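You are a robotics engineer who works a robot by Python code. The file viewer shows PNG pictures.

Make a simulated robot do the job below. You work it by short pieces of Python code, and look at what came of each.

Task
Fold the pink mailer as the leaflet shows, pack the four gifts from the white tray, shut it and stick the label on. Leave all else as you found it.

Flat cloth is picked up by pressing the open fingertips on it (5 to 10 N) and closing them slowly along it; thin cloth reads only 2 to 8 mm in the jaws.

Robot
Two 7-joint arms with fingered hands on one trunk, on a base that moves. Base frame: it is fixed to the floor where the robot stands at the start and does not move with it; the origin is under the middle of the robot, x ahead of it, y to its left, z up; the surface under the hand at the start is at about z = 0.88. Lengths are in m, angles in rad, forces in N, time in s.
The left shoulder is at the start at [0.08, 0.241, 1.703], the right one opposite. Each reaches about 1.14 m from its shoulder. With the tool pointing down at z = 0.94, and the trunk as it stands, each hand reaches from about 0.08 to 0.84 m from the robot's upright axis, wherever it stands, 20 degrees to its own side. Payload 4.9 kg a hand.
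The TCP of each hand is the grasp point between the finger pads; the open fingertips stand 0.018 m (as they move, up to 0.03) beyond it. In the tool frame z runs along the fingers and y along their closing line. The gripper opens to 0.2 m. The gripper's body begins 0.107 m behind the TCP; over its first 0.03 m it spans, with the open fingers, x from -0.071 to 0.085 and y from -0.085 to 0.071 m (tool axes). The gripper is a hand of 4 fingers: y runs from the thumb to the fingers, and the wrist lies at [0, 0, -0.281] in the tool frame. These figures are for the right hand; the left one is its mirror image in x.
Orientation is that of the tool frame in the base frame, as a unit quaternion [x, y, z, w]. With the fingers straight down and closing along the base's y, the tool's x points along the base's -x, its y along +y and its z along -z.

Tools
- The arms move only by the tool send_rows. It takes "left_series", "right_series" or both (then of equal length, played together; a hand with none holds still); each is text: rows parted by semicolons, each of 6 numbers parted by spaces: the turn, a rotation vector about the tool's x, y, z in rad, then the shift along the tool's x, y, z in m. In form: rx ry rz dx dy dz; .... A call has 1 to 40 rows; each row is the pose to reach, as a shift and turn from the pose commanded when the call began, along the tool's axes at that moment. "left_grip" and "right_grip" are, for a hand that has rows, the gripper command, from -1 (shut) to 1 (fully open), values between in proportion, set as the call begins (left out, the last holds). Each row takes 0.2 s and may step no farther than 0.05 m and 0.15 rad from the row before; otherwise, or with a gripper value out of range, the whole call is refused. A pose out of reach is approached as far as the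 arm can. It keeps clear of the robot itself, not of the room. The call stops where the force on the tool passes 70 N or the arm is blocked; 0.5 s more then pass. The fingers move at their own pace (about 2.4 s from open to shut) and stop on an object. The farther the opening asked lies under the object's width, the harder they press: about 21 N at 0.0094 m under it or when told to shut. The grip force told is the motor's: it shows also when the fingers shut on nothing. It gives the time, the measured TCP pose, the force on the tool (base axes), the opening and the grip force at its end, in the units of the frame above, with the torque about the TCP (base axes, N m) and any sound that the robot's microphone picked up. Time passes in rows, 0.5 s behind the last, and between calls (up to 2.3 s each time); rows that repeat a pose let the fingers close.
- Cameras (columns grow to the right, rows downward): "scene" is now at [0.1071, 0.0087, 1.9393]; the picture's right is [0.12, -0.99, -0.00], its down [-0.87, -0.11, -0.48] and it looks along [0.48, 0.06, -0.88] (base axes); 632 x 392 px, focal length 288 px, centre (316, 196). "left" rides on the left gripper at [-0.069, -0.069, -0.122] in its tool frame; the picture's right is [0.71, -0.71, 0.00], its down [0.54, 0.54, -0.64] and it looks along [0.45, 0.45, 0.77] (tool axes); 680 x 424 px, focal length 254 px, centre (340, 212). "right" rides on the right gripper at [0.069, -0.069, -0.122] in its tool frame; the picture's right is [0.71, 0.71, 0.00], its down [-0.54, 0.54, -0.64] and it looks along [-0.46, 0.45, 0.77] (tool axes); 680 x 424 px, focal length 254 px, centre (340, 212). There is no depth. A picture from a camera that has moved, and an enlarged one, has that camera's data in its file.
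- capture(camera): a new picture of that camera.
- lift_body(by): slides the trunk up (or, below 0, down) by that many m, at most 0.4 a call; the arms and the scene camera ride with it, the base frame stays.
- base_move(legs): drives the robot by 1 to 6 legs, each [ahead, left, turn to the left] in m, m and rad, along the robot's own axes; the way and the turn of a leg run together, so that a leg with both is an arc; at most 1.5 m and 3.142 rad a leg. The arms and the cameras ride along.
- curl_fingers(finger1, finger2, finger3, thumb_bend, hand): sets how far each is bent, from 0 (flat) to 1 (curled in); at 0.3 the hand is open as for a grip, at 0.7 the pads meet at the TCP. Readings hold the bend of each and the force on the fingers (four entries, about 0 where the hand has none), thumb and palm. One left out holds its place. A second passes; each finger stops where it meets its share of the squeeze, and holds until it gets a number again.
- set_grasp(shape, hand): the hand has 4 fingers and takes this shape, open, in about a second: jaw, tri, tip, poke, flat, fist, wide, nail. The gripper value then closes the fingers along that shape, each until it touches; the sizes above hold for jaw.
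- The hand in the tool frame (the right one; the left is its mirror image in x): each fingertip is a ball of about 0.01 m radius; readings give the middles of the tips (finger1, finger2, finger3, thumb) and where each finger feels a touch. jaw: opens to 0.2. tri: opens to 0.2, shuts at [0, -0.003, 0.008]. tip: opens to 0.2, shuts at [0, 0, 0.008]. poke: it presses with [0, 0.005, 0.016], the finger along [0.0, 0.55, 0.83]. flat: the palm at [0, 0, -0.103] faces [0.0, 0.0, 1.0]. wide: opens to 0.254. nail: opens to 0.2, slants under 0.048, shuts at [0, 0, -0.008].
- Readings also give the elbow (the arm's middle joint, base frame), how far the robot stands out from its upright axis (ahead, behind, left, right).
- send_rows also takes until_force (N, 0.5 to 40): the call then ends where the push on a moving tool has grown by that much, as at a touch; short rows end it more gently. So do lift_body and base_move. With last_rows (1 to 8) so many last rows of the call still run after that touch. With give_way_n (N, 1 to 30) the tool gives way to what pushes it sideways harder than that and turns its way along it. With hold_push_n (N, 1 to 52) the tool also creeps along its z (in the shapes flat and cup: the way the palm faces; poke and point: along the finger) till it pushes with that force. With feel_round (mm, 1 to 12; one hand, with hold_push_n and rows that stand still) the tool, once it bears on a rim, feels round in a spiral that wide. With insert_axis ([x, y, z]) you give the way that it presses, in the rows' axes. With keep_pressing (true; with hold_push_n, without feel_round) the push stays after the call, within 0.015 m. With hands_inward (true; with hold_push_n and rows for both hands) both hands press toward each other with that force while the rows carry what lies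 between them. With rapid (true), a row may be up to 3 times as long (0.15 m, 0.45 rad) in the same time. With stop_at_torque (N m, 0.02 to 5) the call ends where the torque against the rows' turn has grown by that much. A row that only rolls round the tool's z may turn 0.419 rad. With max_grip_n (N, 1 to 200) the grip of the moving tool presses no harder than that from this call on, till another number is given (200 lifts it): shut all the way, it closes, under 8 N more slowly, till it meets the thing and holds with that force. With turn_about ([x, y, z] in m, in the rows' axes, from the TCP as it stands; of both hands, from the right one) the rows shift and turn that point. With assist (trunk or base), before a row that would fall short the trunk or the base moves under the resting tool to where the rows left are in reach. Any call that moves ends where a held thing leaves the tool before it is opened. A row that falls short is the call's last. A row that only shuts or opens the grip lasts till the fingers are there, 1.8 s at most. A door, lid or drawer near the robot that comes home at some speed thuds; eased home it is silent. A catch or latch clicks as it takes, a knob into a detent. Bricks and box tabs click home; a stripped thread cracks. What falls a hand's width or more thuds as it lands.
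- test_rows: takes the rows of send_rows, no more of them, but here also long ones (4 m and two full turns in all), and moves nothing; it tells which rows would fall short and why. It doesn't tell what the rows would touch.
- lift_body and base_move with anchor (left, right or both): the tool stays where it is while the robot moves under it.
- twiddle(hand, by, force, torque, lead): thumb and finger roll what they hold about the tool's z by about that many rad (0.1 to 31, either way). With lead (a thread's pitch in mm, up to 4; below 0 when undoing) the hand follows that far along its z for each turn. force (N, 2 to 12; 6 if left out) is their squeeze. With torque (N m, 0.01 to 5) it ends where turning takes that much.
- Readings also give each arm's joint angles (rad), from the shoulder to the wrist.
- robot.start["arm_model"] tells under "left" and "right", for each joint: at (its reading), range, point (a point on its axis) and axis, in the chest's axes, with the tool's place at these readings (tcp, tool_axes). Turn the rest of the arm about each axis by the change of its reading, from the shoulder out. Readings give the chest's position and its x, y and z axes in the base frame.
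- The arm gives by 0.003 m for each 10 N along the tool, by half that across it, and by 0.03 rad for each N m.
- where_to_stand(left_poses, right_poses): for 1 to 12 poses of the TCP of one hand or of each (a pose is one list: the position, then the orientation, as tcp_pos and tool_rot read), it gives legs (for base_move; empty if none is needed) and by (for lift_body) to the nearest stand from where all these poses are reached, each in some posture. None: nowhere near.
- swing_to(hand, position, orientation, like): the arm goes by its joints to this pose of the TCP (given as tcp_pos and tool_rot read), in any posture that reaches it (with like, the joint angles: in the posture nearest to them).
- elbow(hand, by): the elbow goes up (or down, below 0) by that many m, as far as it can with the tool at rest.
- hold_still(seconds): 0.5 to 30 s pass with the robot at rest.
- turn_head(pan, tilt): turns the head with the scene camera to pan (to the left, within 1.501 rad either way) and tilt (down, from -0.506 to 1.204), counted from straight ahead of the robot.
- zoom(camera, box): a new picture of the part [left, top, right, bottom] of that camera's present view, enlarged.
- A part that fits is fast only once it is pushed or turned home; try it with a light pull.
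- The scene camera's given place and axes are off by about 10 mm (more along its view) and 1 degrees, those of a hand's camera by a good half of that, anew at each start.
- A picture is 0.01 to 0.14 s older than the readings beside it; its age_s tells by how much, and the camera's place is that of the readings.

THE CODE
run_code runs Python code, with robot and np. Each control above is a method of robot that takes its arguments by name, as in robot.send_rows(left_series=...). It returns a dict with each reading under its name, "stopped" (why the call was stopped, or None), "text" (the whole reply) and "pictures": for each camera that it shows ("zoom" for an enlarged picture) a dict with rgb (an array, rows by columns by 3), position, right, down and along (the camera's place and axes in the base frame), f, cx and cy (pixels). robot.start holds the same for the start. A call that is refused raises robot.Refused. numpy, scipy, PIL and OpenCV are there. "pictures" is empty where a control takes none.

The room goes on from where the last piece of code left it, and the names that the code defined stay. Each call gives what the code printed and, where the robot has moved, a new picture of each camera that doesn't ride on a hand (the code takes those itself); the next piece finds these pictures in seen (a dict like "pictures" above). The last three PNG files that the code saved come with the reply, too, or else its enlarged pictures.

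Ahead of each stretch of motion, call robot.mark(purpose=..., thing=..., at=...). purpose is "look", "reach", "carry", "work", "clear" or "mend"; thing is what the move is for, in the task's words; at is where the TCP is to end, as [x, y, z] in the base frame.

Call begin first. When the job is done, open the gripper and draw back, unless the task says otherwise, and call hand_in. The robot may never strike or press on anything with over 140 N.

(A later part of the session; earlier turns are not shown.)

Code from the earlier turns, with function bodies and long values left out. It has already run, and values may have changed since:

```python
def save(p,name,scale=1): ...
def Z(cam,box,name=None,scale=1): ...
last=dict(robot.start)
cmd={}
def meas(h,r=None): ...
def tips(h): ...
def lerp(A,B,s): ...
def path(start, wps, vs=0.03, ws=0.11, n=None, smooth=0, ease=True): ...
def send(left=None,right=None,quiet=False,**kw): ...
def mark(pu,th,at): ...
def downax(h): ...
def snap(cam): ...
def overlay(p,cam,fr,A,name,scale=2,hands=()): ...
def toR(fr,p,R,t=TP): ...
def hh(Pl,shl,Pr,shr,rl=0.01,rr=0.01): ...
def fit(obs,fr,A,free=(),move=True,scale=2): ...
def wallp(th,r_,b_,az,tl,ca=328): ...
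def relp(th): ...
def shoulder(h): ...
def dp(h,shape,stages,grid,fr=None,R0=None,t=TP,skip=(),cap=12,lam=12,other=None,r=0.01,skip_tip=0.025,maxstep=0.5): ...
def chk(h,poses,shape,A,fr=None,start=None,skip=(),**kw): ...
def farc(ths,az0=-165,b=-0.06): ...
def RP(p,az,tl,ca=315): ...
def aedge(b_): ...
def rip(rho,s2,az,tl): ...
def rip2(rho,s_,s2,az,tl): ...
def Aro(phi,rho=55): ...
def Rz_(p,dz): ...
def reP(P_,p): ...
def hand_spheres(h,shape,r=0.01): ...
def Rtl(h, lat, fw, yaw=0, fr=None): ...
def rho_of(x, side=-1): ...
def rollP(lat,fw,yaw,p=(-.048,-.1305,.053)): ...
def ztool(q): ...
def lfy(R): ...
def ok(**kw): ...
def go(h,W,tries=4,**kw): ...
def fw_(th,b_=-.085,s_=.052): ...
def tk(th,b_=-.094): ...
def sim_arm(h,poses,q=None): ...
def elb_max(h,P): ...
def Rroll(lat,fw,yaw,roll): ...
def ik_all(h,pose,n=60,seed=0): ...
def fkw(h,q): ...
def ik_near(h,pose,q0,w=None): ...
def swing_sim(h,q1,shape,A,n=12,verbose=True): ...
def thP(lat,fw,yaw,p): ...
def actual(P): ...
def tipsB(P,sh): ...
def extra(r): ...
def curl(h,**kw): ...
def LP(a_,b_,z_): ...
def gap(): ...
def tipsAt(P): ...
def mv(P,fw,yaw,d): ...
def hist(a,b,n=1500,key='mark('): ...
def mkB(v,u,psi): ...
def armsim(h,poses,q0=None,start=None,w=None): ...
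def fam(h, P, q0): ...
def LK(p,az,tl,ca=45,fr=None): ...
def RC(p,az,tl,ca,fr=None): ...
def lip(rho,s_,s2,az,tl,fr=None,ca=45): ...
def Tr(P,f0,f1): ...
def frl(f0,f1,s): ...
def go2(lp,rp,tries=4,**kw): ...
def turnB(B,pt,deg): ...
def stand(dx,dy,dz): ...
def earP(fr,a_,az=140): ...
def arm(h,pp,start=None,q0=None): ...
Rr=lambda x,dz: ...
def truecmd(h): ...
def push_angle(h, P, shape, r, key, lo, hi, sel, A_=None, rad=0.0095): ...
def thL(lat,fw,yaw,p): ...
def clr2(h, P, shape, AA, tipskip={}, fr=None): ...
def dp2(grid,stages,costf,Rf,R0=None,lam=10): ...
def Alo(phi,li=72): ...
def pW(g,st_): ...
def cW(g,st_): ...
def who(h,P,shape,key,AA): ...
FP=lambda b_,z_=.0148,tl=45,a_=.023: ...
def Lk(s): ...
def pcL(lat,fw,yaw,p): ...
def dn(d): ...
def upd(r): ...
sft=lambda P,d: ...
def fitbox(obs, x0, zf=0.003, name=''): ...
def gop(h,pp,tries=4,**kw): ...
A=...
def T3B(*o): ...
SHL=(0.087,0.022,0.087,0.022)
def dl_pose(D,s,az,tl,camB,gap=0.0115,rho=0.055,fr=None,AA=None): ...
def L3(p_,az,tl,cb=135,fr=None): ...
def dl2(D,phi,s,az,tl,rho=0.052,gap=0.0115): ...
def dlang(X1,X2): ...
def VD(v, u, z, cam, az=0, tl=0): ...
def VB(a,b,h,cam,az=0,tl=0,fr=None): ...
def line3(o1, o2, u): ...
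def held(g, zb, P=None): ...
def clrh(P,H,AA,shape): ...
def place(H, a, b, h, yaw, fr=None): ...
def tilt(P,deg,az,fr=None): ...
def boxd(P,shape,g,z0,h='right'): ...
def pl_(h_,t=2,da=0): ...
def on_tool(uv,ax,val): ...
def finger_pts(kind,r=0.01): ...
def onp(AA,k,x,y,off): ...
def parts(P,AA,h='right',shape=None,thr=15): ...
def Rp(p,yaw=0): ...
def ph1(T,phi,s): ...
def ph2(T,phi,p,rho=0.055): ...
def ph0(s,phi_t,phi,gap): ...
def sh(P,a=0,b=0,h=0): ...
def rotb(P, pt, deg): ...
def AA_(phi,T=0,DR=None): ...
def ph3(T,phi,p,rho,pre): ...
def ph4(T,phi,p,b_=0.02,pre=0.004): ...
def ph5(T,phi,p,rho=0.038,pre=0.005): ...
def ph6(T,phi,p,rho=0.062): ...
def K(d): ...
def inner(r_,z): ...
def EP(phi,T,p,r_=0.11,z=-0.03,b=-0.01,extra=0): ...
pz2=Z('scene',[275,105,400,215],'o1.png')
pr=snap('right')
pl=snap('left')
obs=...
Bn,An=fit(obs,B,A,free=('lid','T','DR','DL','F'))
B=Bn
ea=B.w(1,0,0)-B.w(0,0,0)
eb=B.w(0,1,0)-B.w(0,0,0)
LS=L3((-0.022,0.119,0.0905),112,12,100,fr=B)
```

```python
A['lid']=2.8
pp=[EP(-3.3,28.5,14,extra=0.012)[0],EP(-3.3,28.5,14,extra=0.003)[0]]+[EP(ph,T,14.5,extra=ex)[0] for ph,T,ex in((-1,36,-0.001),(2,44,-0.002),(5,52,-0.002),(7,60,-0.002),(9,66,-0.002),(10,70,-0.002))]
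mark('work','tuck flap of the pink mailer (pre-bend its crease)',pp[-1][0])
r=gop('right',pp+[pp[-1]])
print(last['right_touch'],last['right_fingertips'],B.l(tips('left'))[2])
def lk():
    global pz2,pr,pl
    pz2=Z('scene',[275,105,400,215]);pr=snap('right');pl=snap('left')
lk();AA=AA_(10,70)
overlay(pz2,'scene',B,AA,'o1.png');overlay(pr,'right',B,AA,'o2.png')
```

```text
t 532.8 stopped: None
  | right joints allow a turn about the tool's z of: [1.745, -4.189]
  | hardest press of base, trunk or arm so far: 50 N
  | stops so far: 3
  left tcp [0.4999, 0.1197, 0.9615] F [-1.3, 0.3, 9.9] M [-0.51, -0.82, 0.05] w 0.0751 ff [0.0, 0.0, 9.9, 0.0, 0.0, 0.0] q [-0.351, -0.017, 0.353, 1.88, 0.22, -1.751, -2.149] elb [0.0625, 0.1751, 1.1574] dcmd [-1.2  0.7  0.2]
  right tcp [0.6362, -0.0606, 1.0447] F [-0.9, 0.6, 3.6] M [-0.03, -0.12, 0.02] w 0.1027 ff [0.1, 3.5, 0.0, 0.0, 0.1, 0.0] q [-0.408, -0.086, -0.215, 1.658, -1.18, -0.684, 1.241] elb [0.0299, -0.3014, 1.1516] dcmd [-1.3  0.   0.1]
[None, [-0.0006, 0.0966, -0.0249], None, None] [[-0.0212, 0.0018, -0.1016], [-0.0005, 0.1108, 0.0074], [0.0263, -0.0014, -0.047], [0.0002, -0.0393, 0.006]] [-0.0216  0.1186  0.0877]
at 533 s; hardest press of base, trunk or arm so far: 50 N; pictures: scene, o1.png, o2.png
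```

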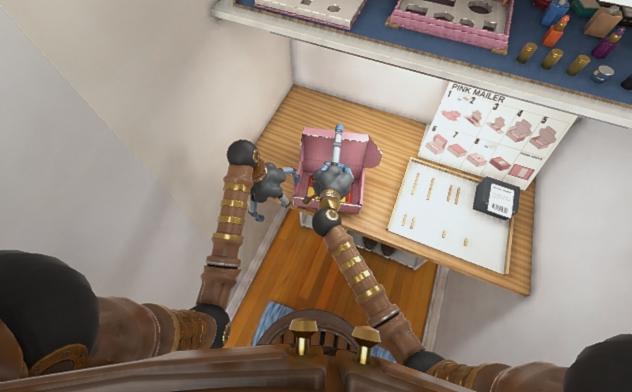

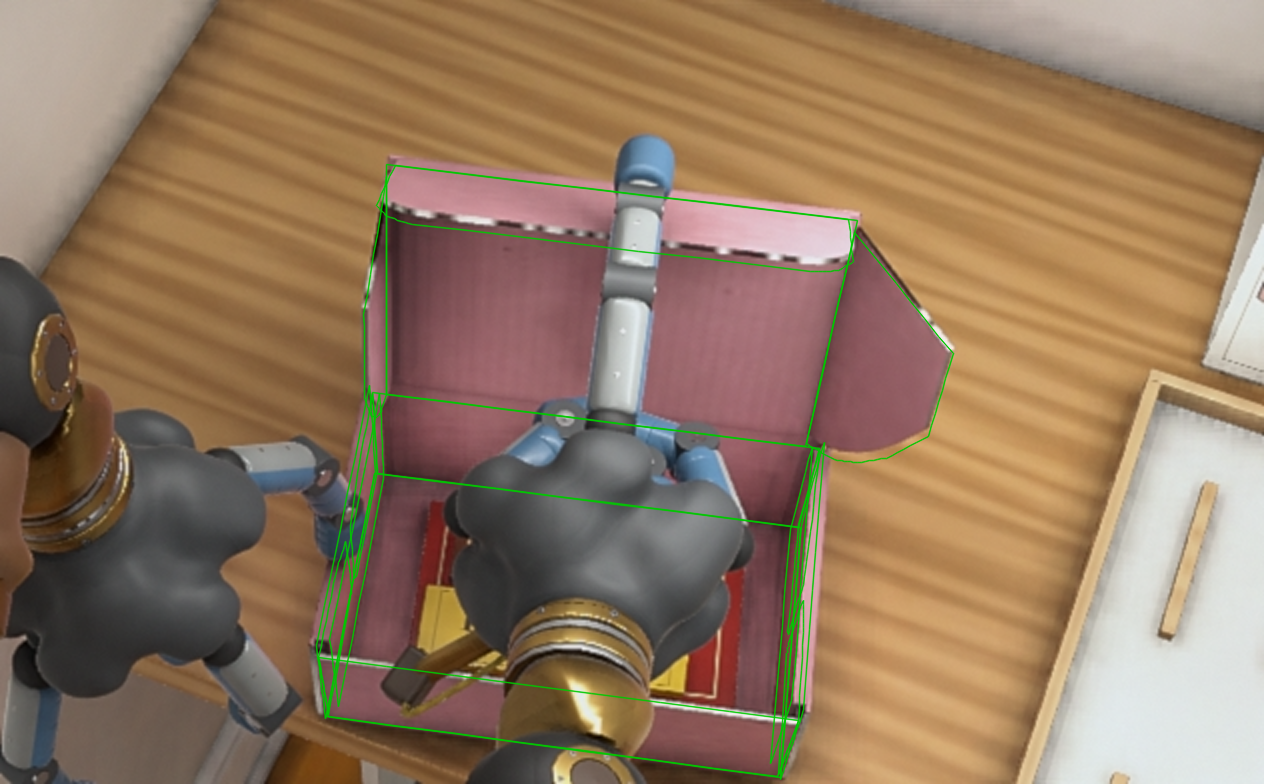

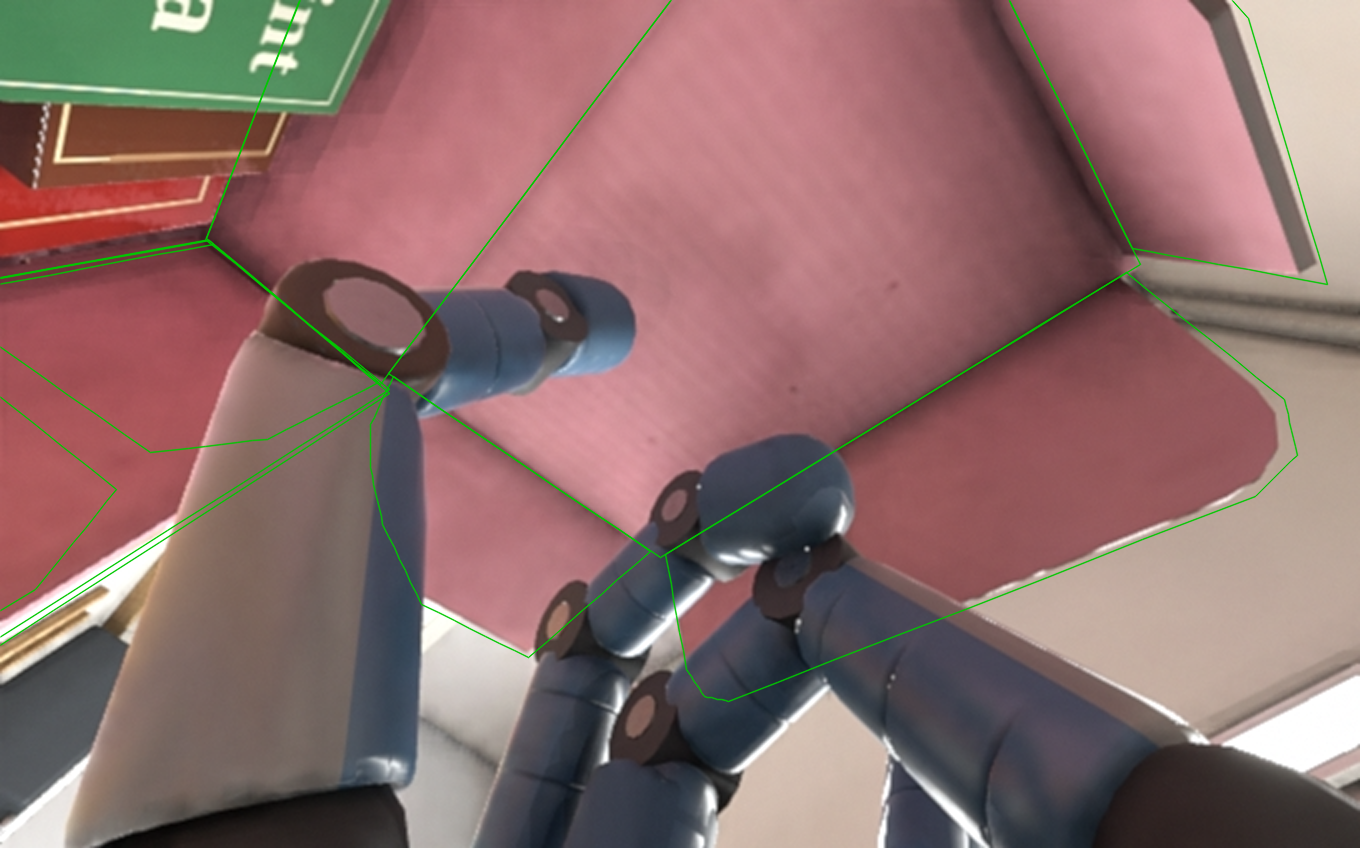

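```python
def EP2(phi,T,p,c=(0,0.0966,-0.025),b=-0.01):
    AA=AA_(phi,T);e=onp(AA,'T',.073,b,0)
    return toR(B,e,Rp(p),np.array(c)),AA
shp=('deep',0.11,'tuck',0.039)
S=hand_spheres('right',shp);print(S[76+18:76+24])
Pm=meas('right');e=B.l(Pm[0]+Pm[1]@np.array(last['right_touch'][1]));print('edge now',e)
for phi,T,p in((11.5,70,14.5),(17,85,16),(22,95,18),(22,100,18),(24,100,20),(26,103,20),(20,100,22),(24,103,24)):
    P,AA=EP2(phi,T,p);e=onp(AA,'T',.073,0,0)
    print(phi,T,p,e[[0,2]],{k:float(v) for k,v in parts(P,AA,shape=shp,thr=18).items()},'hh',hh(meas('left'),SHL,P,shp),'low %.3f'%min((B.l(P[0]+S[:,:3]@P[1].T)[:,2]-S[:,3])))
```

```text
[[ 0.     0.    -0.24   0.04 ]
 [ 0.     0.    -0.281  0.045]
 [ 0.069 -0.069 -0.126  0.017]
 [ 0.058 -0.058 -0.145  0.012]]
edge now [ 0.0447 -0.0102  0.262 ]
11.5 70 14.5 [0.0448 0.2609] {'T:f212': -5.1} hh 52 low 0.089
17 85 16 [0.0533 0.2465] {'T:f212': -5.1} hh 56 low 0.077
22 95 18 [0.0635 0.2362] {'F:body20': 15.9, 'T:f212': -5.1} hh 59 low 0.069
22 100 18 [0.062 0.23 ] {'F:body20': 9.9, 'T:f212': -5.1} hh 59 low 0.063
24 100 20 [0.0673 0.2304] {'F:body20': 15.4, 'T:f212': -5.1} hh 59 low 0.066
26 103 20 [0.0718 0.227 ] {'F:body20': 11.9, 'B:th18': 12.7, 'lid:th18': 12.6, 'T:f212': -5.1} hh 57 low 0.063
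20 100 22 [0.0566 0.2294] {'T:f212': -5.1} hh 52 low 0.068
24 103 24 [0.0665 0.2267] {'T:f218': -5.5} hh 54 low 0.069
at 533 s; hardest press of base, trunk or arm so far: 50 N; pictures: none, as the robot has not moved
```

```python
pp=[EP2(ph,T,p)[0] for ph,T,p in((13.5,76,15),(16.5,84,16),(19.5,91,17.5),(22,97,19),(24,101,20),(25,104,20.5))]
r=gop('right',pp+[pp[-1]]*2)
print(last['right_mean force'],last['right_touch'],last['right_fingertips'],B.l(tips('left'))[2])
Pm=meas('right');print('edge',B.l(Pm[0]+Pm[1]@np.array(last['right_touch'][1])))
lk();AA=AA_(25,104)
overlay(pz2,'scene',B,AA,'o1.png');overlay(pr,'right',B,AA,'o2.png');overlay(pl,'left',B,AA,'o3.png')
```

```text
t 535.3 stopped: None
  | right joints allow a turn about the tool's z of: [1.745, -4.014]
  | hardest press of base, trunk or arm so far: 50 N
  | stops so far: 3
  left tcp [0.5, 0.1196, 0.9612] F [-1.1, -0.2, 9.2] M [-0.48, -0.74, -0.07] w 0.0751 ff [0.1, 0.1, 9.6, 0.0, 0.1, 0.1] q [-0.351, -0.017, 0.353, 1.878, 0.22, -1.751, -2.152] elb [0.0625, 0.1751, 1.1574] dcmd [-1.1  0.6 -0.1]
  right tcp [0.6479, -0.0616, 1.0099] F [-0.2, 1.1, 5.8] M [-0.11, -0.22, 0.01] w 0.1027 ff [0.0, 6.3, 0.0, 0.0, 0.1, 0.0] q [-0.396, -0.045, -0.204, 1.602, -1.028, -0.693, 1.129] elb [0.0431, -0.2951, 1.1576] dcmd [-1.9 -0.8  1. ]
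[-0.95, 1.34, 4.69] [None, [-0.0003, 0.1073, 0.009], None, None] [[-0.0212, 0.0018, -0.1016], [-0.0009, 0.1125, 0.0071], [0.0263, -0.0014, -0.047], [0.0002, -0.0393, 0.006]] [-0.0223  0.1189  0.0887]
edge [ 0.1022 -0.0101  0.2249]
at 535 s; hardest press of base, trunk or arm so far: 50 N; pictures: scene, o1.png, o2.png, o3.png
```

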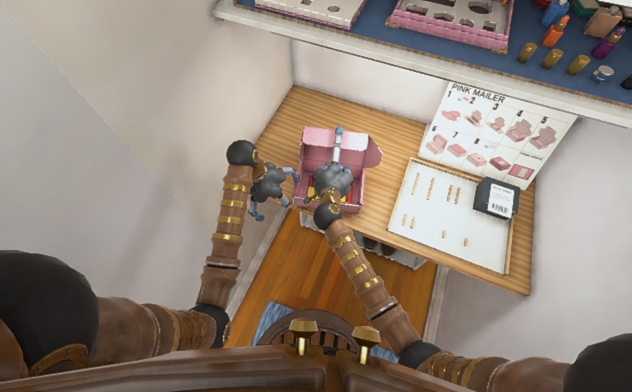

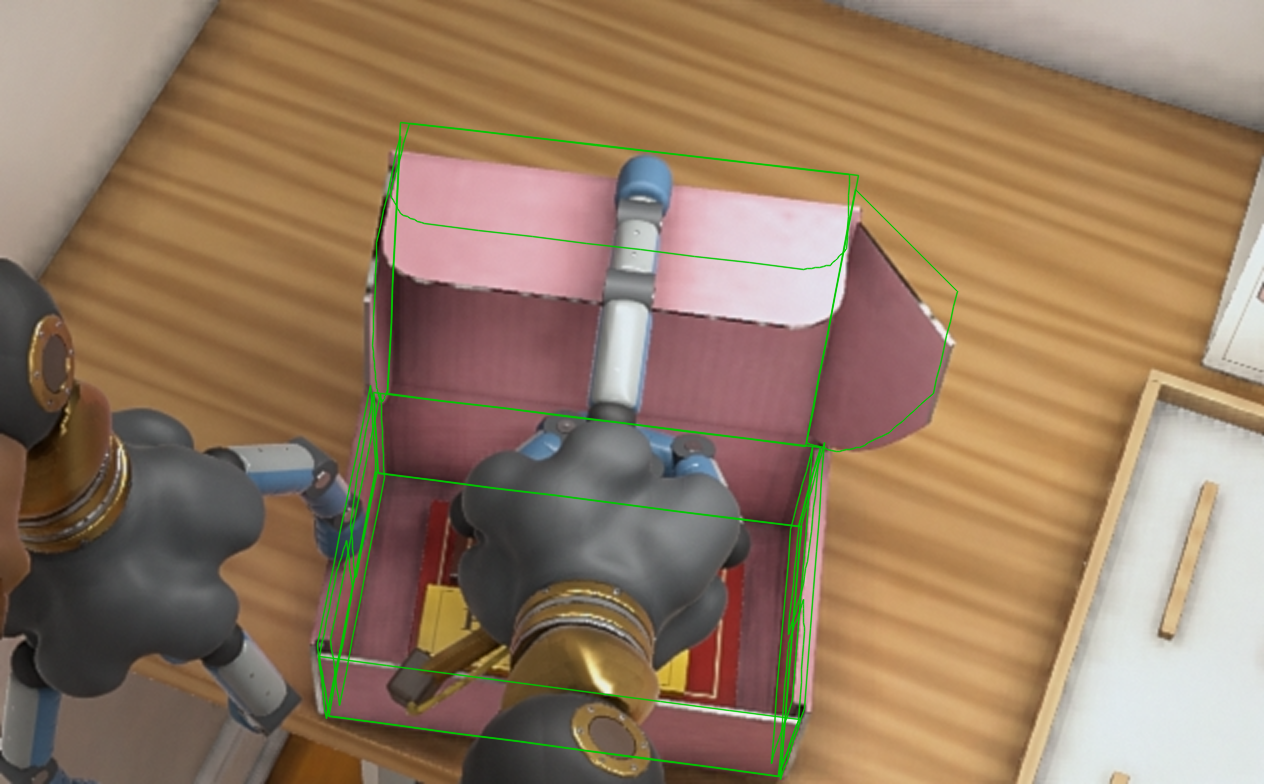

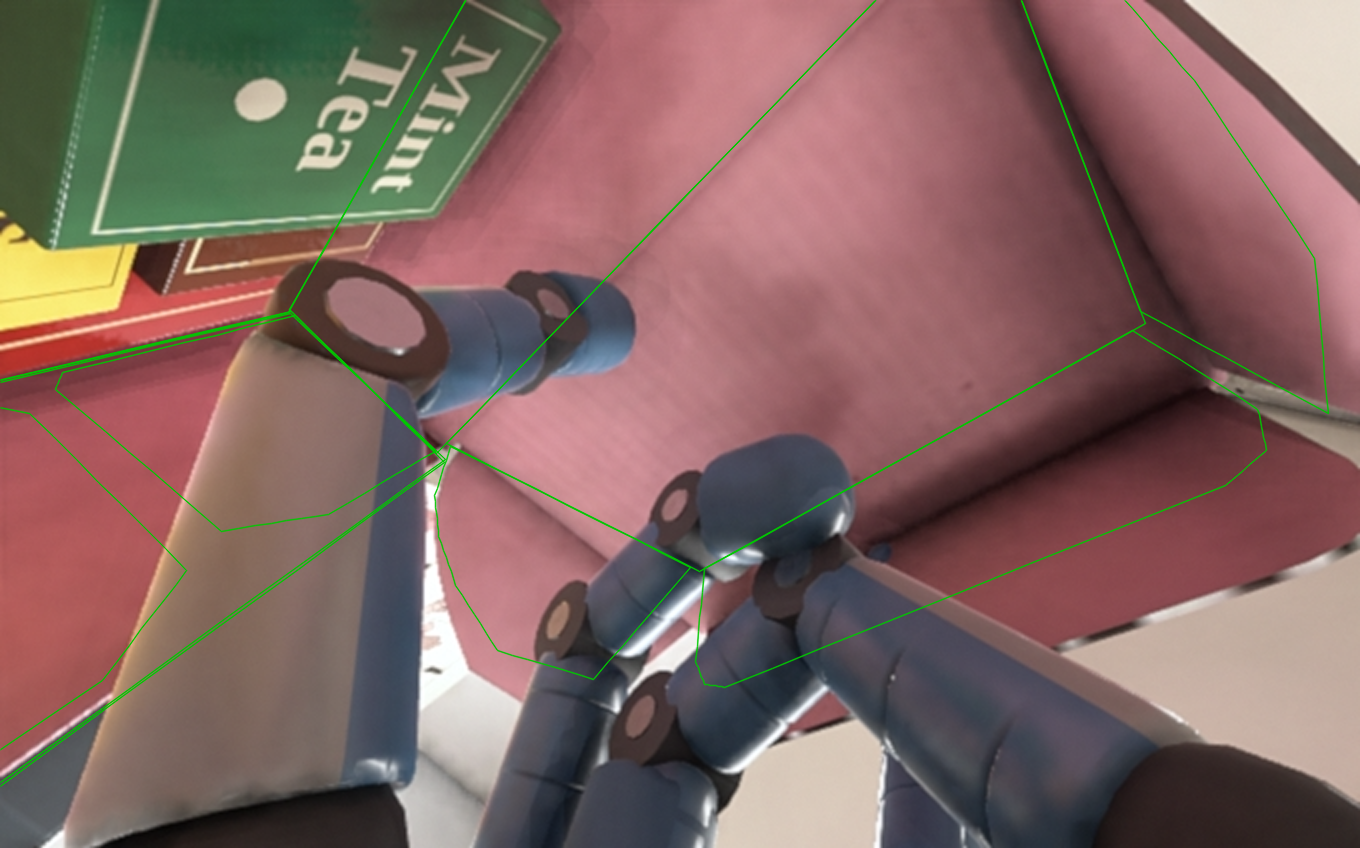

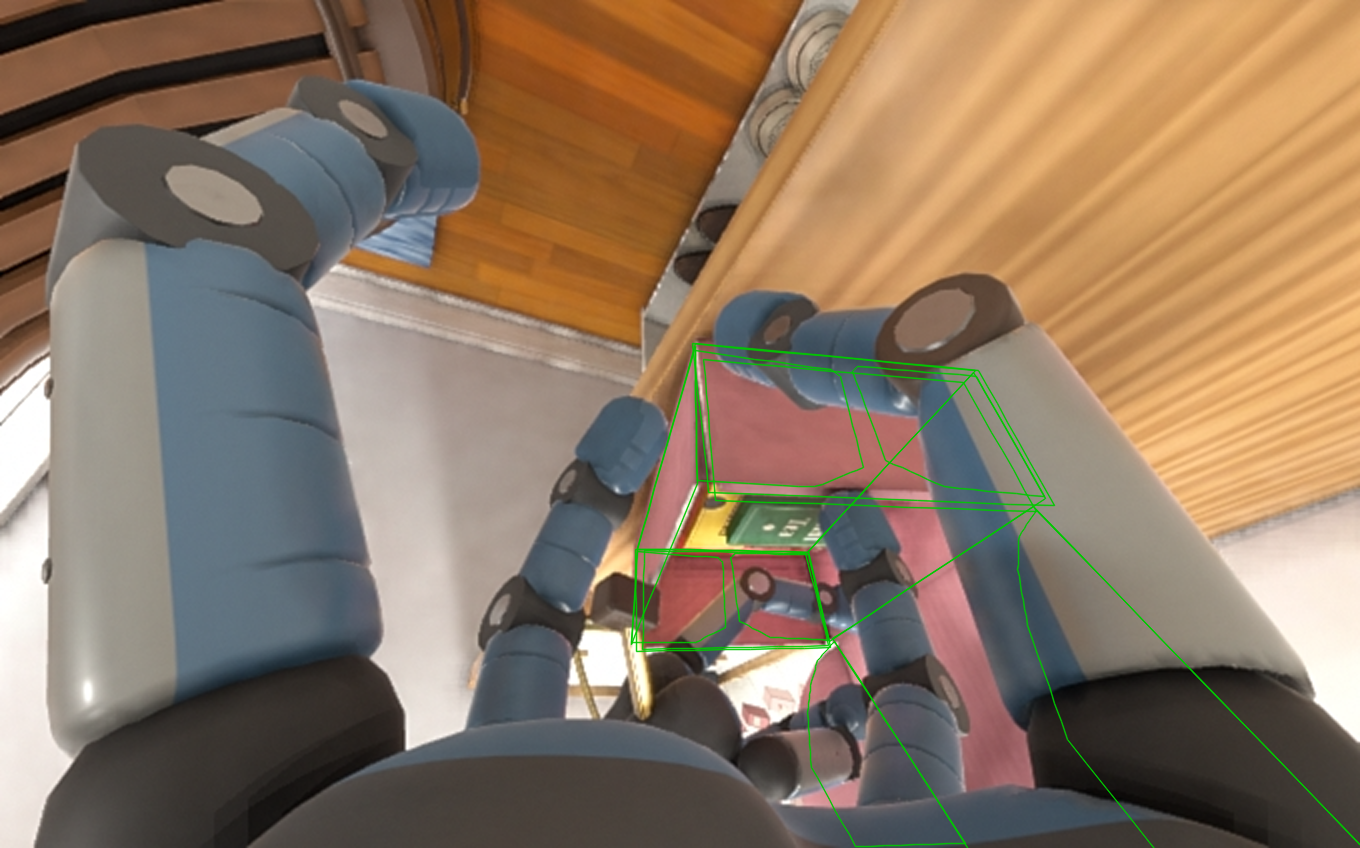

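```python
obs=[(pz2,'scene',K({'lid1':(860,209),'lid2':(391,152),'DR5':(953,343),'DR4':(930,423),'T3':(795,327),'T4':(425,281)})),(pr,'right',K({'lid2':(1215,368),'lid1':(702,636)}))]
_,An=fit(obs,B,A,free=('lid','T','DR'),move=False)
overlay(pz2,'scene',B,An,'o1.png');overlay(pr,'right',B,An,'o2.png')
print('edge',onp(An,'T',.073,0,0),'crease',onp(An,'T',0,0,0))
```

```text
fit [ 0.1058 -0.3683  0.0015] yaw 14.0 {'lid': -12.2, 'T': 101.9, 'DR': 44.0} rms 1.91
edge [0.0373 0.     0.2232] crease [0.1103 0.     0.2221]
at 535 s; hardest press of base, trunk or arm so far: 50 N; pictures: o1.png, o2.png
```

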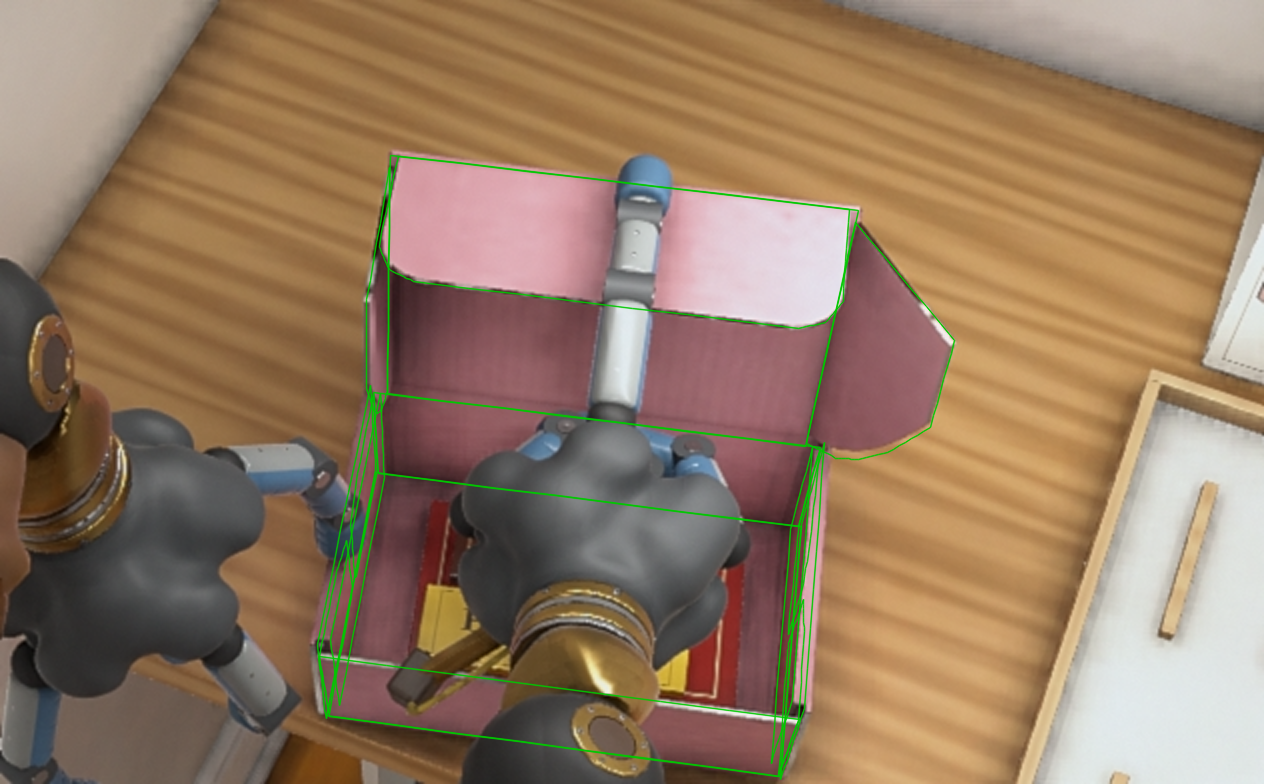

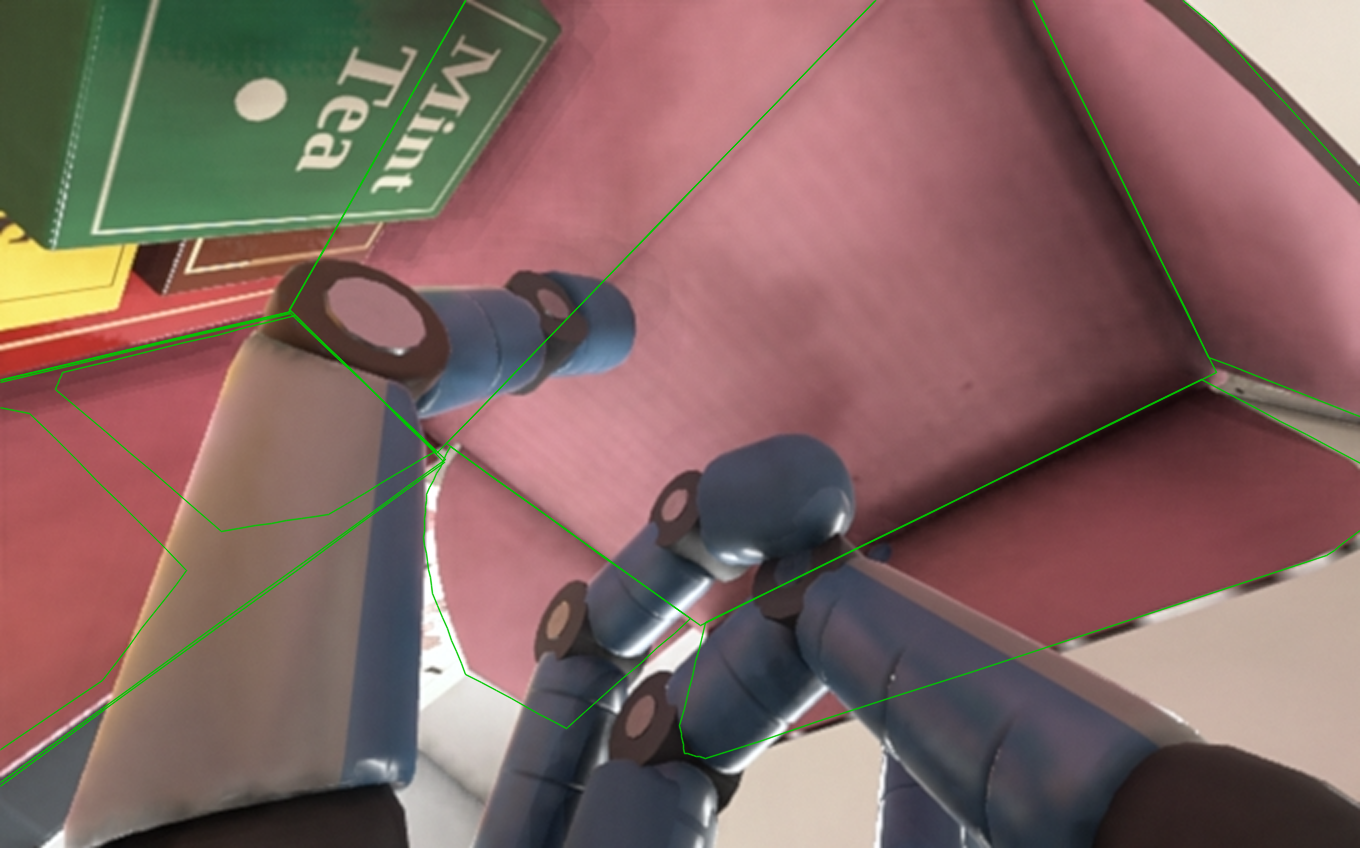

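```python
def lidfr(th):
    t=np.radians(th);H=onp(A,'lid',0,0,0);return H,np.array([-np.cos(t),0,-np.sin(t)]),np.array([-np.sin(t),0,np.cos(t)]),np.array([0,1.,0])
def Lv(th,n,s,b,pt=True):
    H,nh,s_,bh=lidfr(th);return (H if pt else 0)+n*nh+s*s_+b*bh
RB=np.c_[ea,eb,[0,0,1.]]
def Rfrom(y,z):
    y=y/np.linalg.norm(y);z=z-y*(y@z);z/=np.linalg.norm(z);return RB@np.c_[np.cross(y,z),y,z]
TH_=np.array([0,-0.0393,0.006]);F2_=np.array([0,0.048,0.0085])
def thc(th,D,rho=0.055,s=0.083,off=0.0105):
    d=np.radians(D);return Lv(th,rho*np.sin(d)-off*np.cos(d),s,-0.110-rho*np.cos(d)-off*np.sin(d))
def R3(th):return Rfrom(Lv(th,-0.066,0.045,0.036,False),Lv(th,0,-0.62,0.785,False))
def P3(th,D,off=0.0105,thR=None):return toR(B,thc(th,D,off=off),R3(th if thR is None else thR),TH_)
def P3f(th,thR,s=0.128,b=-0.08,off=0.011):return toR(B,Lv(th,-off,s,b),R3(thR),F2_)
shp=('deep',0.048,'tuck',0.039)
fl=lambda d:{k:float(v) for k,v in d.items()}
seq=[]
for th,D,off in((1,44,0.022),(1,44,.0105),(1,60,.0105),(2,75,.0105),(3,94,.0105),(12,94,.0105),(22,94,.0105),(28,94,.0105)):
    P=P3(th,D,off);seq.append(P);f2=B.l(P[0]+P[1]@F2_)-lidfr(th)[0]
    print(th,D,'f2 nsb',np.round([f2@v for v in lidfr(th)[1:]],3),'th',thc(th,D,off=off),fl(parts(P,AA_(-th,50,D),shape=shp,thr=14)))
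for th,thR in((30,24),(40,24),(50,24),(58,24)):
    P=P3f(th,thR);seq.append(P)
    print(th,thR,'th',B.l(P[0]+P[1]@TH_),fl(parts(P,AA_(-th,50,90),shape=shp,thr=14)))
arm('right',path(cmd['right'],seq,n=30))
```

```text
1 44 f2 nsb [-0.043  0.126 -0.127] th [ 0.0533 -0.1648  0.1583] {'DR:th18': 9.7}
1 44 f2 nsb [-0.035  0.126 -0.119] th [ 0.0451 -0.1569  0.1582] {'DR:th18': -1.8}
1 60 f2 nsb [-0.023  0.126 -0.109] th [ 0.0333 -0.1466  0.158 ] {'lid:f218': 12.4, 'DR:f218': 12.4, 'DR:th18': -2.2}
2 75 f2 nsb [-0.015  0.126 -0.097] th [ 0.0239 -0.1344  0.1569] {'lid:f218': 4.3, 'DR:f218': 9.4, 'DR:th18': -2.5, 'T:f216': 12.4}
3 94 f2 nsb [-0.01   0.126 -0.079] th [ 0.0173 -0.1166  0.1557] {'lid:f218': -0.8, 'DR:f315': 12.6, 'DR:th18': -2.6, 'T:f215': 7.7}
12 94 f2 nsb [-0.01   0.126 -0.079] th [ 0.0055 -0.1166  0.1454] {'lid:f218': -0.8, 'DR:f315': 12.6, 'DR:th18': -2.6, 'T:f215': 7.7}
22 94 f2 nsb [-0.01   0.126 -0.079] th [-0.0055 -0.1166  0.1319] {'lid:f218': -0.8, 'DR:f315': 12.6, 'DR:th18': -2.6, 'T:f215': 7.7}
28 94 f2 nsb [-0.01   0.126 -0.079] th [-0.0109 -0.1166  0.1229] {'lid:f218': -0.8, 'DR:f315': 12.6, 'DR:th18': -2.6, 'T:f215': 7.7}
30 24 th [-0.0198 -0.1178  0.1258] {'lid:f218': 0.0, 'DR:f313': 12.3, 'DR:th18': -5.3, 'T:f216': 9.2}
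40 24 th [-0.0391 -0.1178  0.1146] {'lid:f218': -0.0, 'DR:f313': 12.7, 'DR:th18': -5.3, 'T:f216': 11.6}
50 24 th [-0.0563 -0.1178  0.1002] {'lid:f218': 0.0, 'DR:f313': 13.9, 'DR:th18': -5.3, 'T:f217': 12.8, 'T:f318': 12.5, 'RO:th17': 8.0, 'RI:th18': 7.9}
58 24 th [-0.068  -0.1178  0.0866] {'F:th17': 4.3, 'lid:f218': 0.0, 'DR:th18': -2.2, 'T:f218': 13.6, 'T:f317': 13.8, 'RO:th18': -4.9, 'RI:th18': -5.1}
right err 0.0000 j6 -1.82 -0.6 j7 -1.04 0.73 j5 -0.62 0.95 j4min 1.3 elb x> 0.08 |y|> 0.23 u [0.71 0.76] wrist x> 0.45 wrist u [0.47 0.71]
at 535 s; hardest press of base, trunk or arm so far: 50 N; pictures: none, as the robot has not moved
```

```python
def R4(psi,fr_,rt):
    # fingers down, closing line at azimuth psi, wrist leaning fr_ to the front and rt to the right
    z=np.array([np.tan(np.radians(fr_)),np.tan(np.radians(rt)),-1.]);z/=np.linalg.norm(z)
    y=np.array([np.cos(np.radians(psi)),np.sin(np.radians(psi)),0]);y=y-z*(y@z)
    return Rfrom(y,z)
def tkc(th,T,rho,b,off=0.0105):
    t=np.radians(T);return Lv(th,rho*np.sin(t)-off*np.cos(t),0.15+rho*np.cos(t)+off*np.sin(t),b)
def P4(th,T,rho,b,R,rth,off=0.0105):return toR(B,tkc(th,T,rho,b,off),R,np.array([0,-rth,0.008]))
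Lm=meas('left')
for b in(0.0,0.03):
 for psi,fr_,rt in((0,15,0),(0,15,20),(-20,15,15),(-20,15,30),(15,15,25),(0,30,20)):
  for rth in(0.04,0.07):
    R=R4(psi,fr_,rt);shp=('deep',0.048,'tuck',rth);o=[];m={}
    for th,T,rho in((35,50,.055),(48,75,.055),(55,104,.053),(62,104,.05),(70,102,.035)):
        P=P4(th,T,rho,b,R,rth);o.append(hh(Lm,SHL,P,shp))
        for k,v in fl(parts(P,AA_(-th,T,90),shape=shp,thr=10)).items():
            if k!='T:th18':m[k]=min(m.get(k,99),v)
    print(b,psi,fr_,rt,rth,'hh',min(o),m)
```

```text
0.0 0 15 0 0.04 hh 49 {'lid:f218': -2.4, 'lid:f313': -5.2, 'T:f313': -5.2, 'F:th18': 7.0}
0.0 0 15 0 0.07 hh 43 {'F:th18': 7.0}
0.0 0 15 20 0.04 hh 94 {'lid:f218': -4.5, 'lid:f313': -9.3, 'T:f313': -9.3, 'lid:f38': -10.7, 'T:f38': -10.7, 'F:th18': 7.1}
0.0 0 15 20 0.07 hh 93 {'lid:f38': 8.0, 'F:th18': 7.1}
0.0 -20 15 15 0.04 hh 75 {'lid:f218': -9.0, 'lid:f313': -9.2, 'T:f313': -9.2, 'lid:f312': -11.2, 'T:f312': -11.2, 'F:th18': 7.1, 'lid:f311': 1.3, 'T:f311': 1.3}
0.0 -20 15 15 0.07 hh 86 {'lid:f38': -5.4, 'T:f38': -5.3, 'lid:f218': 2.9, 'F:th18': 7.1}
0.0 -20 15 30 0.04 hh 111 {'lid:f218': -4.3, 'lid:f217': -11.0, 'lid:f315': -11.2, 'T:f313': -13.0, 'lid:f216': -9.8, 'T:f311': -13.3, 'F:th18': 7.1, 'lid:f310': -12.8, 'T:f310': -13.1}
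0.0 -20 15 30 0.07 hh 111 {'lid:f38': -8.4, 'T:f38': 0.2, 'lid:f218': -6.8, 'lid:f37': -14.3, 'DR:f36': -3.8, 'T:f36': -9.6, 'F:th18': 7.1, 'DR:f37': 5.8, 'T:f37': 7.4}
0.0 15 15 25 0.04 hh 91 {'lid:f218': 0.8, 'lid:f38': -8.2, 'T:f38': -8.2, 'lid:f313': -6.0, 'T:f313': -5.9, 'F:th18': 7.1}
0.0 15 15 25 0.07 hh 98 {'F:th18': 7.1}
0.0 0 30 20 0.04 hh 92 {'lid:f313': -1.2, 'T:f313': -1.2, 'lid:f218': 8.8, 'F:th18': 7.1, 'lid:f38': 7.1, 'T:f38': 7.1}
0.0 0 30 20 0.07 hh 93 {'lid:f38': 6.6, 'T:f38': 6.6, 'F:th18': 7.1}
0.03 0 15 0 0.04 hh 19 {'lid:f218': -2.4, 'lid:f313': -5.2, 'T:f313': -5.2, 'F:th18': 7.0}
0.03 0 15 0 0.07 hh 13 {'F:th18': 7.0}
0.03 0 15 20 0.04 hh 66 {'lid:f218': -4.5, 'lid:f313': -9.3, 'T:f313': -9.3, 'lid:f38': -10.7, 'T:f38': -10.7, 'F:th18': 7.1}
0.03 0 15 20 0.07 hh 63 {'lid:f38': 8.0, 'F:th18': 7.1}
0.03 -20 15 15 0.04 hh 45 {'lid:f218': -9.0, 'lid:f313': -9.2, 'T:f313': -9.2, 'lid:f312': -11.2, 'T:f312': -11.2, 'F:th18': 7.1, 'lid:f311': 1.3, 'T:f311': 1.3}
0.03 -20 15 15 0.07 hh 57 {'lid:f38': -5.4, 'T:f38': -5.3, 'lid:f218': 2.9, 'F:th18': 7.1}
0.03 -20 15 30 0.04 hh 84 {'lid:f218': -4.3, 'lid:f217': -11.0, 'lid:f315': -11.2, 'T:f313': -13.0, 'lid:f216': -9.8, 'T:f311': -13.3, 'F:th18': 7.1, 'lid:f310': -12.8, 'T:f310': -13.1}
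0.03 -20 15 30 0.07 hh 84 {'lid:f38': -8.4, 'T:f38': 0.2, 'lid:f218': -6.8, 'lid:f37': -14.3, 'T:f36': -9.6, 'F:th18': 7.1, 'T:f37': 7.4}
0.03 15 15 25 0.04 hh 62 {'lid:f218': 0.8, 'lid:f38': -8.2, 'T:f38': -8.2, 'lid:f313': -6.0, 'T:f313': -5.9, 'F:th18': 7.1}
0.03 15 15 25 0.07 hh 68 {'F:th18': 7.1}
0.03 0 30 20 0.04 hh 64 {'lid:f313': -1.2, 'T:f313': -1.2, 'lid:f218': 8.8, 'F:th18': 7.1, 'lid:f38': 7.1, 'T:f38': 7.1}
0.03 0 30 20 0.07 hh 65 {'lid:f38': 6.6, 'T:f38': 6.6, 'F:th18': 7.1}
at 535 s; hardest press of base, trunk or arm so far: 50 N; pictures: none, as the robot has not moved
```

```python
C=cmd['right'];shp=('deep',0.11,'tuck',0.039)
W=[sh(C,h=0.025,a=-0.004),sh(C,h=0.055,a=-0.016),sh(C,h=0.085,a=-0.04,b=-0.02),sh(C,h=0.105,a=-0.075,b=-0.07)]
for P in W[2:]:print(fl(parts(P,AA_(4,50),shape=shp,thr=30)),fl(parts(P,AA_(-3,42),shape=shp,thr=30)))
pp=path(C,W,n=9,smooth=1)
mark('clear','tuck flap of the pink mailer',pp[-1][0])
r=gop('right',pp)
lk();AA=AA_(4,50)
overlay(pz2,'scene',B,AA,'o1.png');overlay(pr,'right',B,AA,'o2.png')
```

```text
{'T:f213': 29.4} {'T:f211': 28.7}
{} {}
t 537.8 stopped: None
  | right joints allow a turn about the tool's z of: [2.443, -4.014]
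  | hardest press of base, trunk or arm so far: 50 N
  | stops so far: 3
  left tcp [0.5004, 0.1195, 0.9615] F [-1.9, 1.3, 11.5] M [-0.59, -0.9, -0.02] w 0.0751 ff [0.0, 0.0, 11.5, 0.0, 0.0, 0.0] q [-0.351, -0.017, 0.353, 1.88, 0.22, -1.751, -2.147] elb [0.0625, 0.1751, 1.1574] dcmd [-0.7  0.5  0.2]
  right tcp [0.5747, -0.129, 1.1147] F [-0.5, 0.9, -0.4] M [0.02, 0.01, 0.0] w 0.1027 ff [0.1, 0.0, 0.0, 0.1, 0.1, 0.0] q [-0.38, -0.269, -0.15, 2.063, -0.777, -0.789, 0.771] elb [-0.0449, -0.3314, 1.1603] dcmd [0.7 0.9 0.8]
at 538 s; hardest press of base, trunk or arm so far: 50 N; pictures: scene, o1.png, o2.png
```

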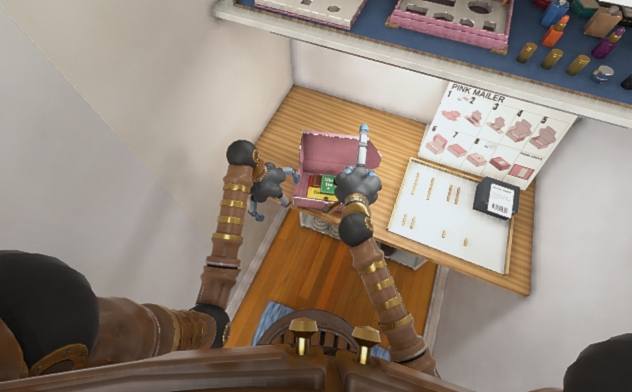

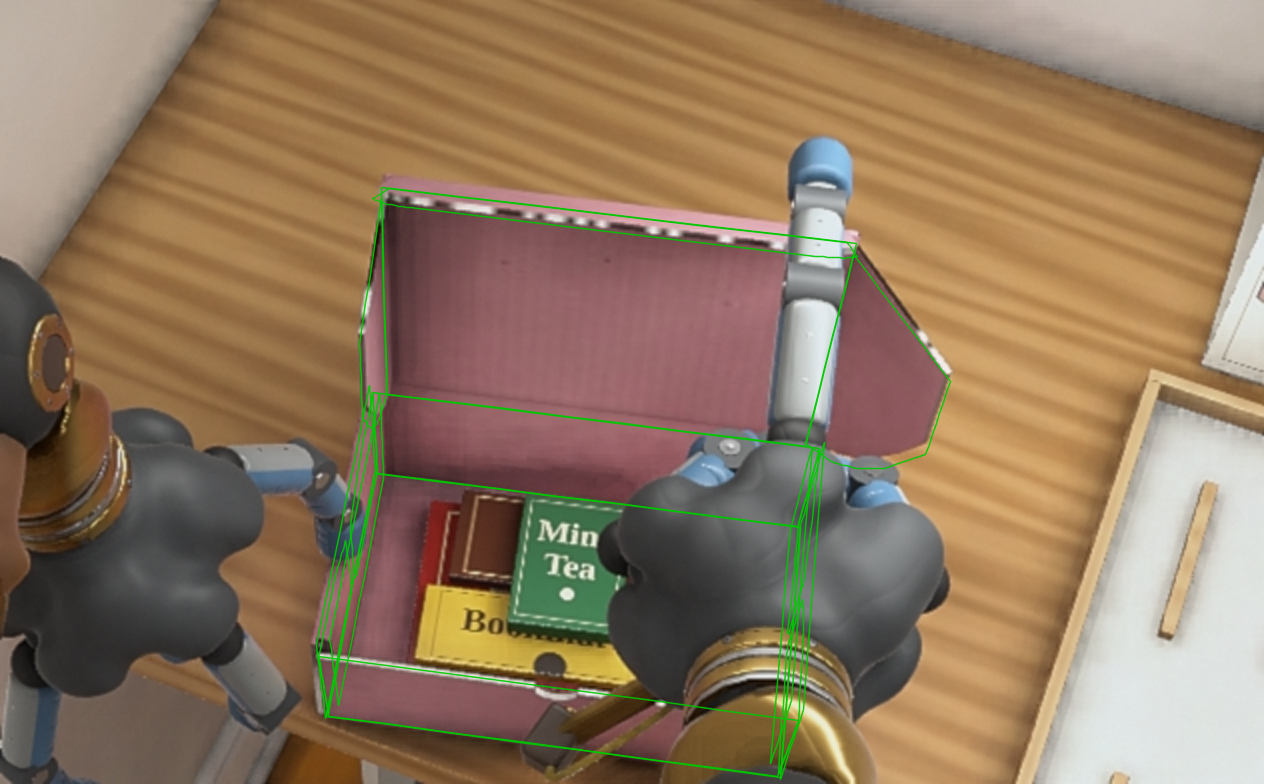

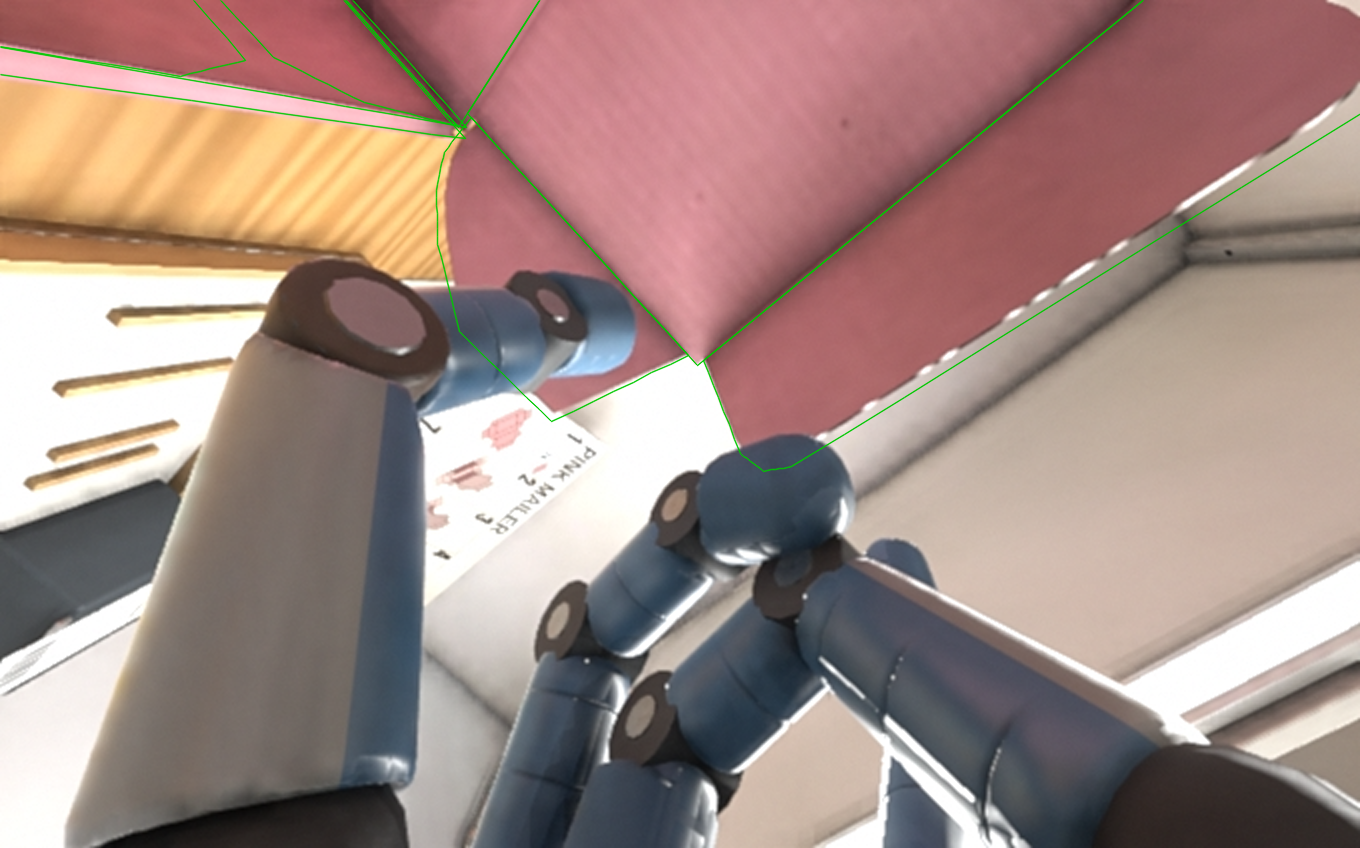

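```python
obs=[(pz2,'scene',K({'lid1':(858,232),'lid2':(385,176),'DR5':(950,372),'DL5':(362,325)})),(pr,'right',K({'lid1':(698,360),'DR5':(553,412),'T2':(742,447)}))]
_,An=fit(obs,B,dict(A,lid=-5,T=52),free=('lid','T','DR'),move=False)
A.update(lid=An['lid'],T=An['T'],DR=An['DR'])
C=cmd['right'];print('thumb',B.l(C[0]+C[1]@TH_))
th0=-5
E=P3(th0,44,0.022,thR=0)
def Wp(t,s):return toR(B,np.array(t),lerp(C,E,s)[1],TH_)
W=[Wp((-0.005,-0.155,0.195),0.3),Wp((0.025,-0.195,0.185),0.65),Wp((0.056,-0.185,0.168),0.92),E]
pp=path(C,W,smooth=2,vs=0.025,ws=0.11)
print(len(pp),thc(th0,44,off=.022))
for i,P in enumerate(pp):
    rf=max(0.048,0.11-0.03*(0.9+0.2*i))
    print(i,B.l(P[0]+P[1]@TH_),fl(parts(P,A,shape=('deep',rf,'tuck',0.039),thr=22)))
arm('right',pp);print(ok(right=pp))
```

```text
fit [ 0.1058 -0.3683  0.0015] yaw 14.0 {'lid': -6.3, 'T': 67.0, 'DR': 45.0} rms 1.40
thumb [-0.0247 -0.08    0.1925]
14 [ 0.0621 -0.1648  0.1604]
0 [-0.0214 -0.0925  0.1928] {}
1 [-0.0172 -0.1084  0.1932] {}
2 [-0.0123 -0.1267  0.1937] {}
3 [-0.0069 -0.144   0.1938] {}
4 [-0.0011 -0.1577  0.193 ] {}
5 [ 0.0052 -0.1683  0.1912] {}
6 [ 0.0118 -0.1774  0.1891] {'DR:th18': 20.6}
7 [ 0.0187 -0.1854  0.1867] {'DR:th18': 20.6}
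8 [ 0.0261 -0.1904  0.1836] {'DR:th18': 20.9}
9 [ 0.0343 -0.191   0.1796] {'DR:th18': 19.1}
10 [ 0.043  -0.1883  0.1748] {'DR:th18': 16.4}
11 [ 0.0511 -0.1826  0.1696] {'DR:th18': 14.0}
12 [ 0.0575 -0.1744  0.1647] {'DR:th18': 12.3}
13 [ 0.0621 -0.1648  0.1604] {'DR:th18': 9.0}
right err 0.0000 j6 -1.89 -0.75 j7 -0.83 0.46 j5 -0.38 0.73 j4min 1.21 elb x> 0.0 |y|> 0.23 u [0.69 0.82] wrist x> 0.38 wrist u [0.56 0.74]
every row is in reach
at 538 s; hardest press of base, trunk or arm so far: 50 N; pictures: scene
```

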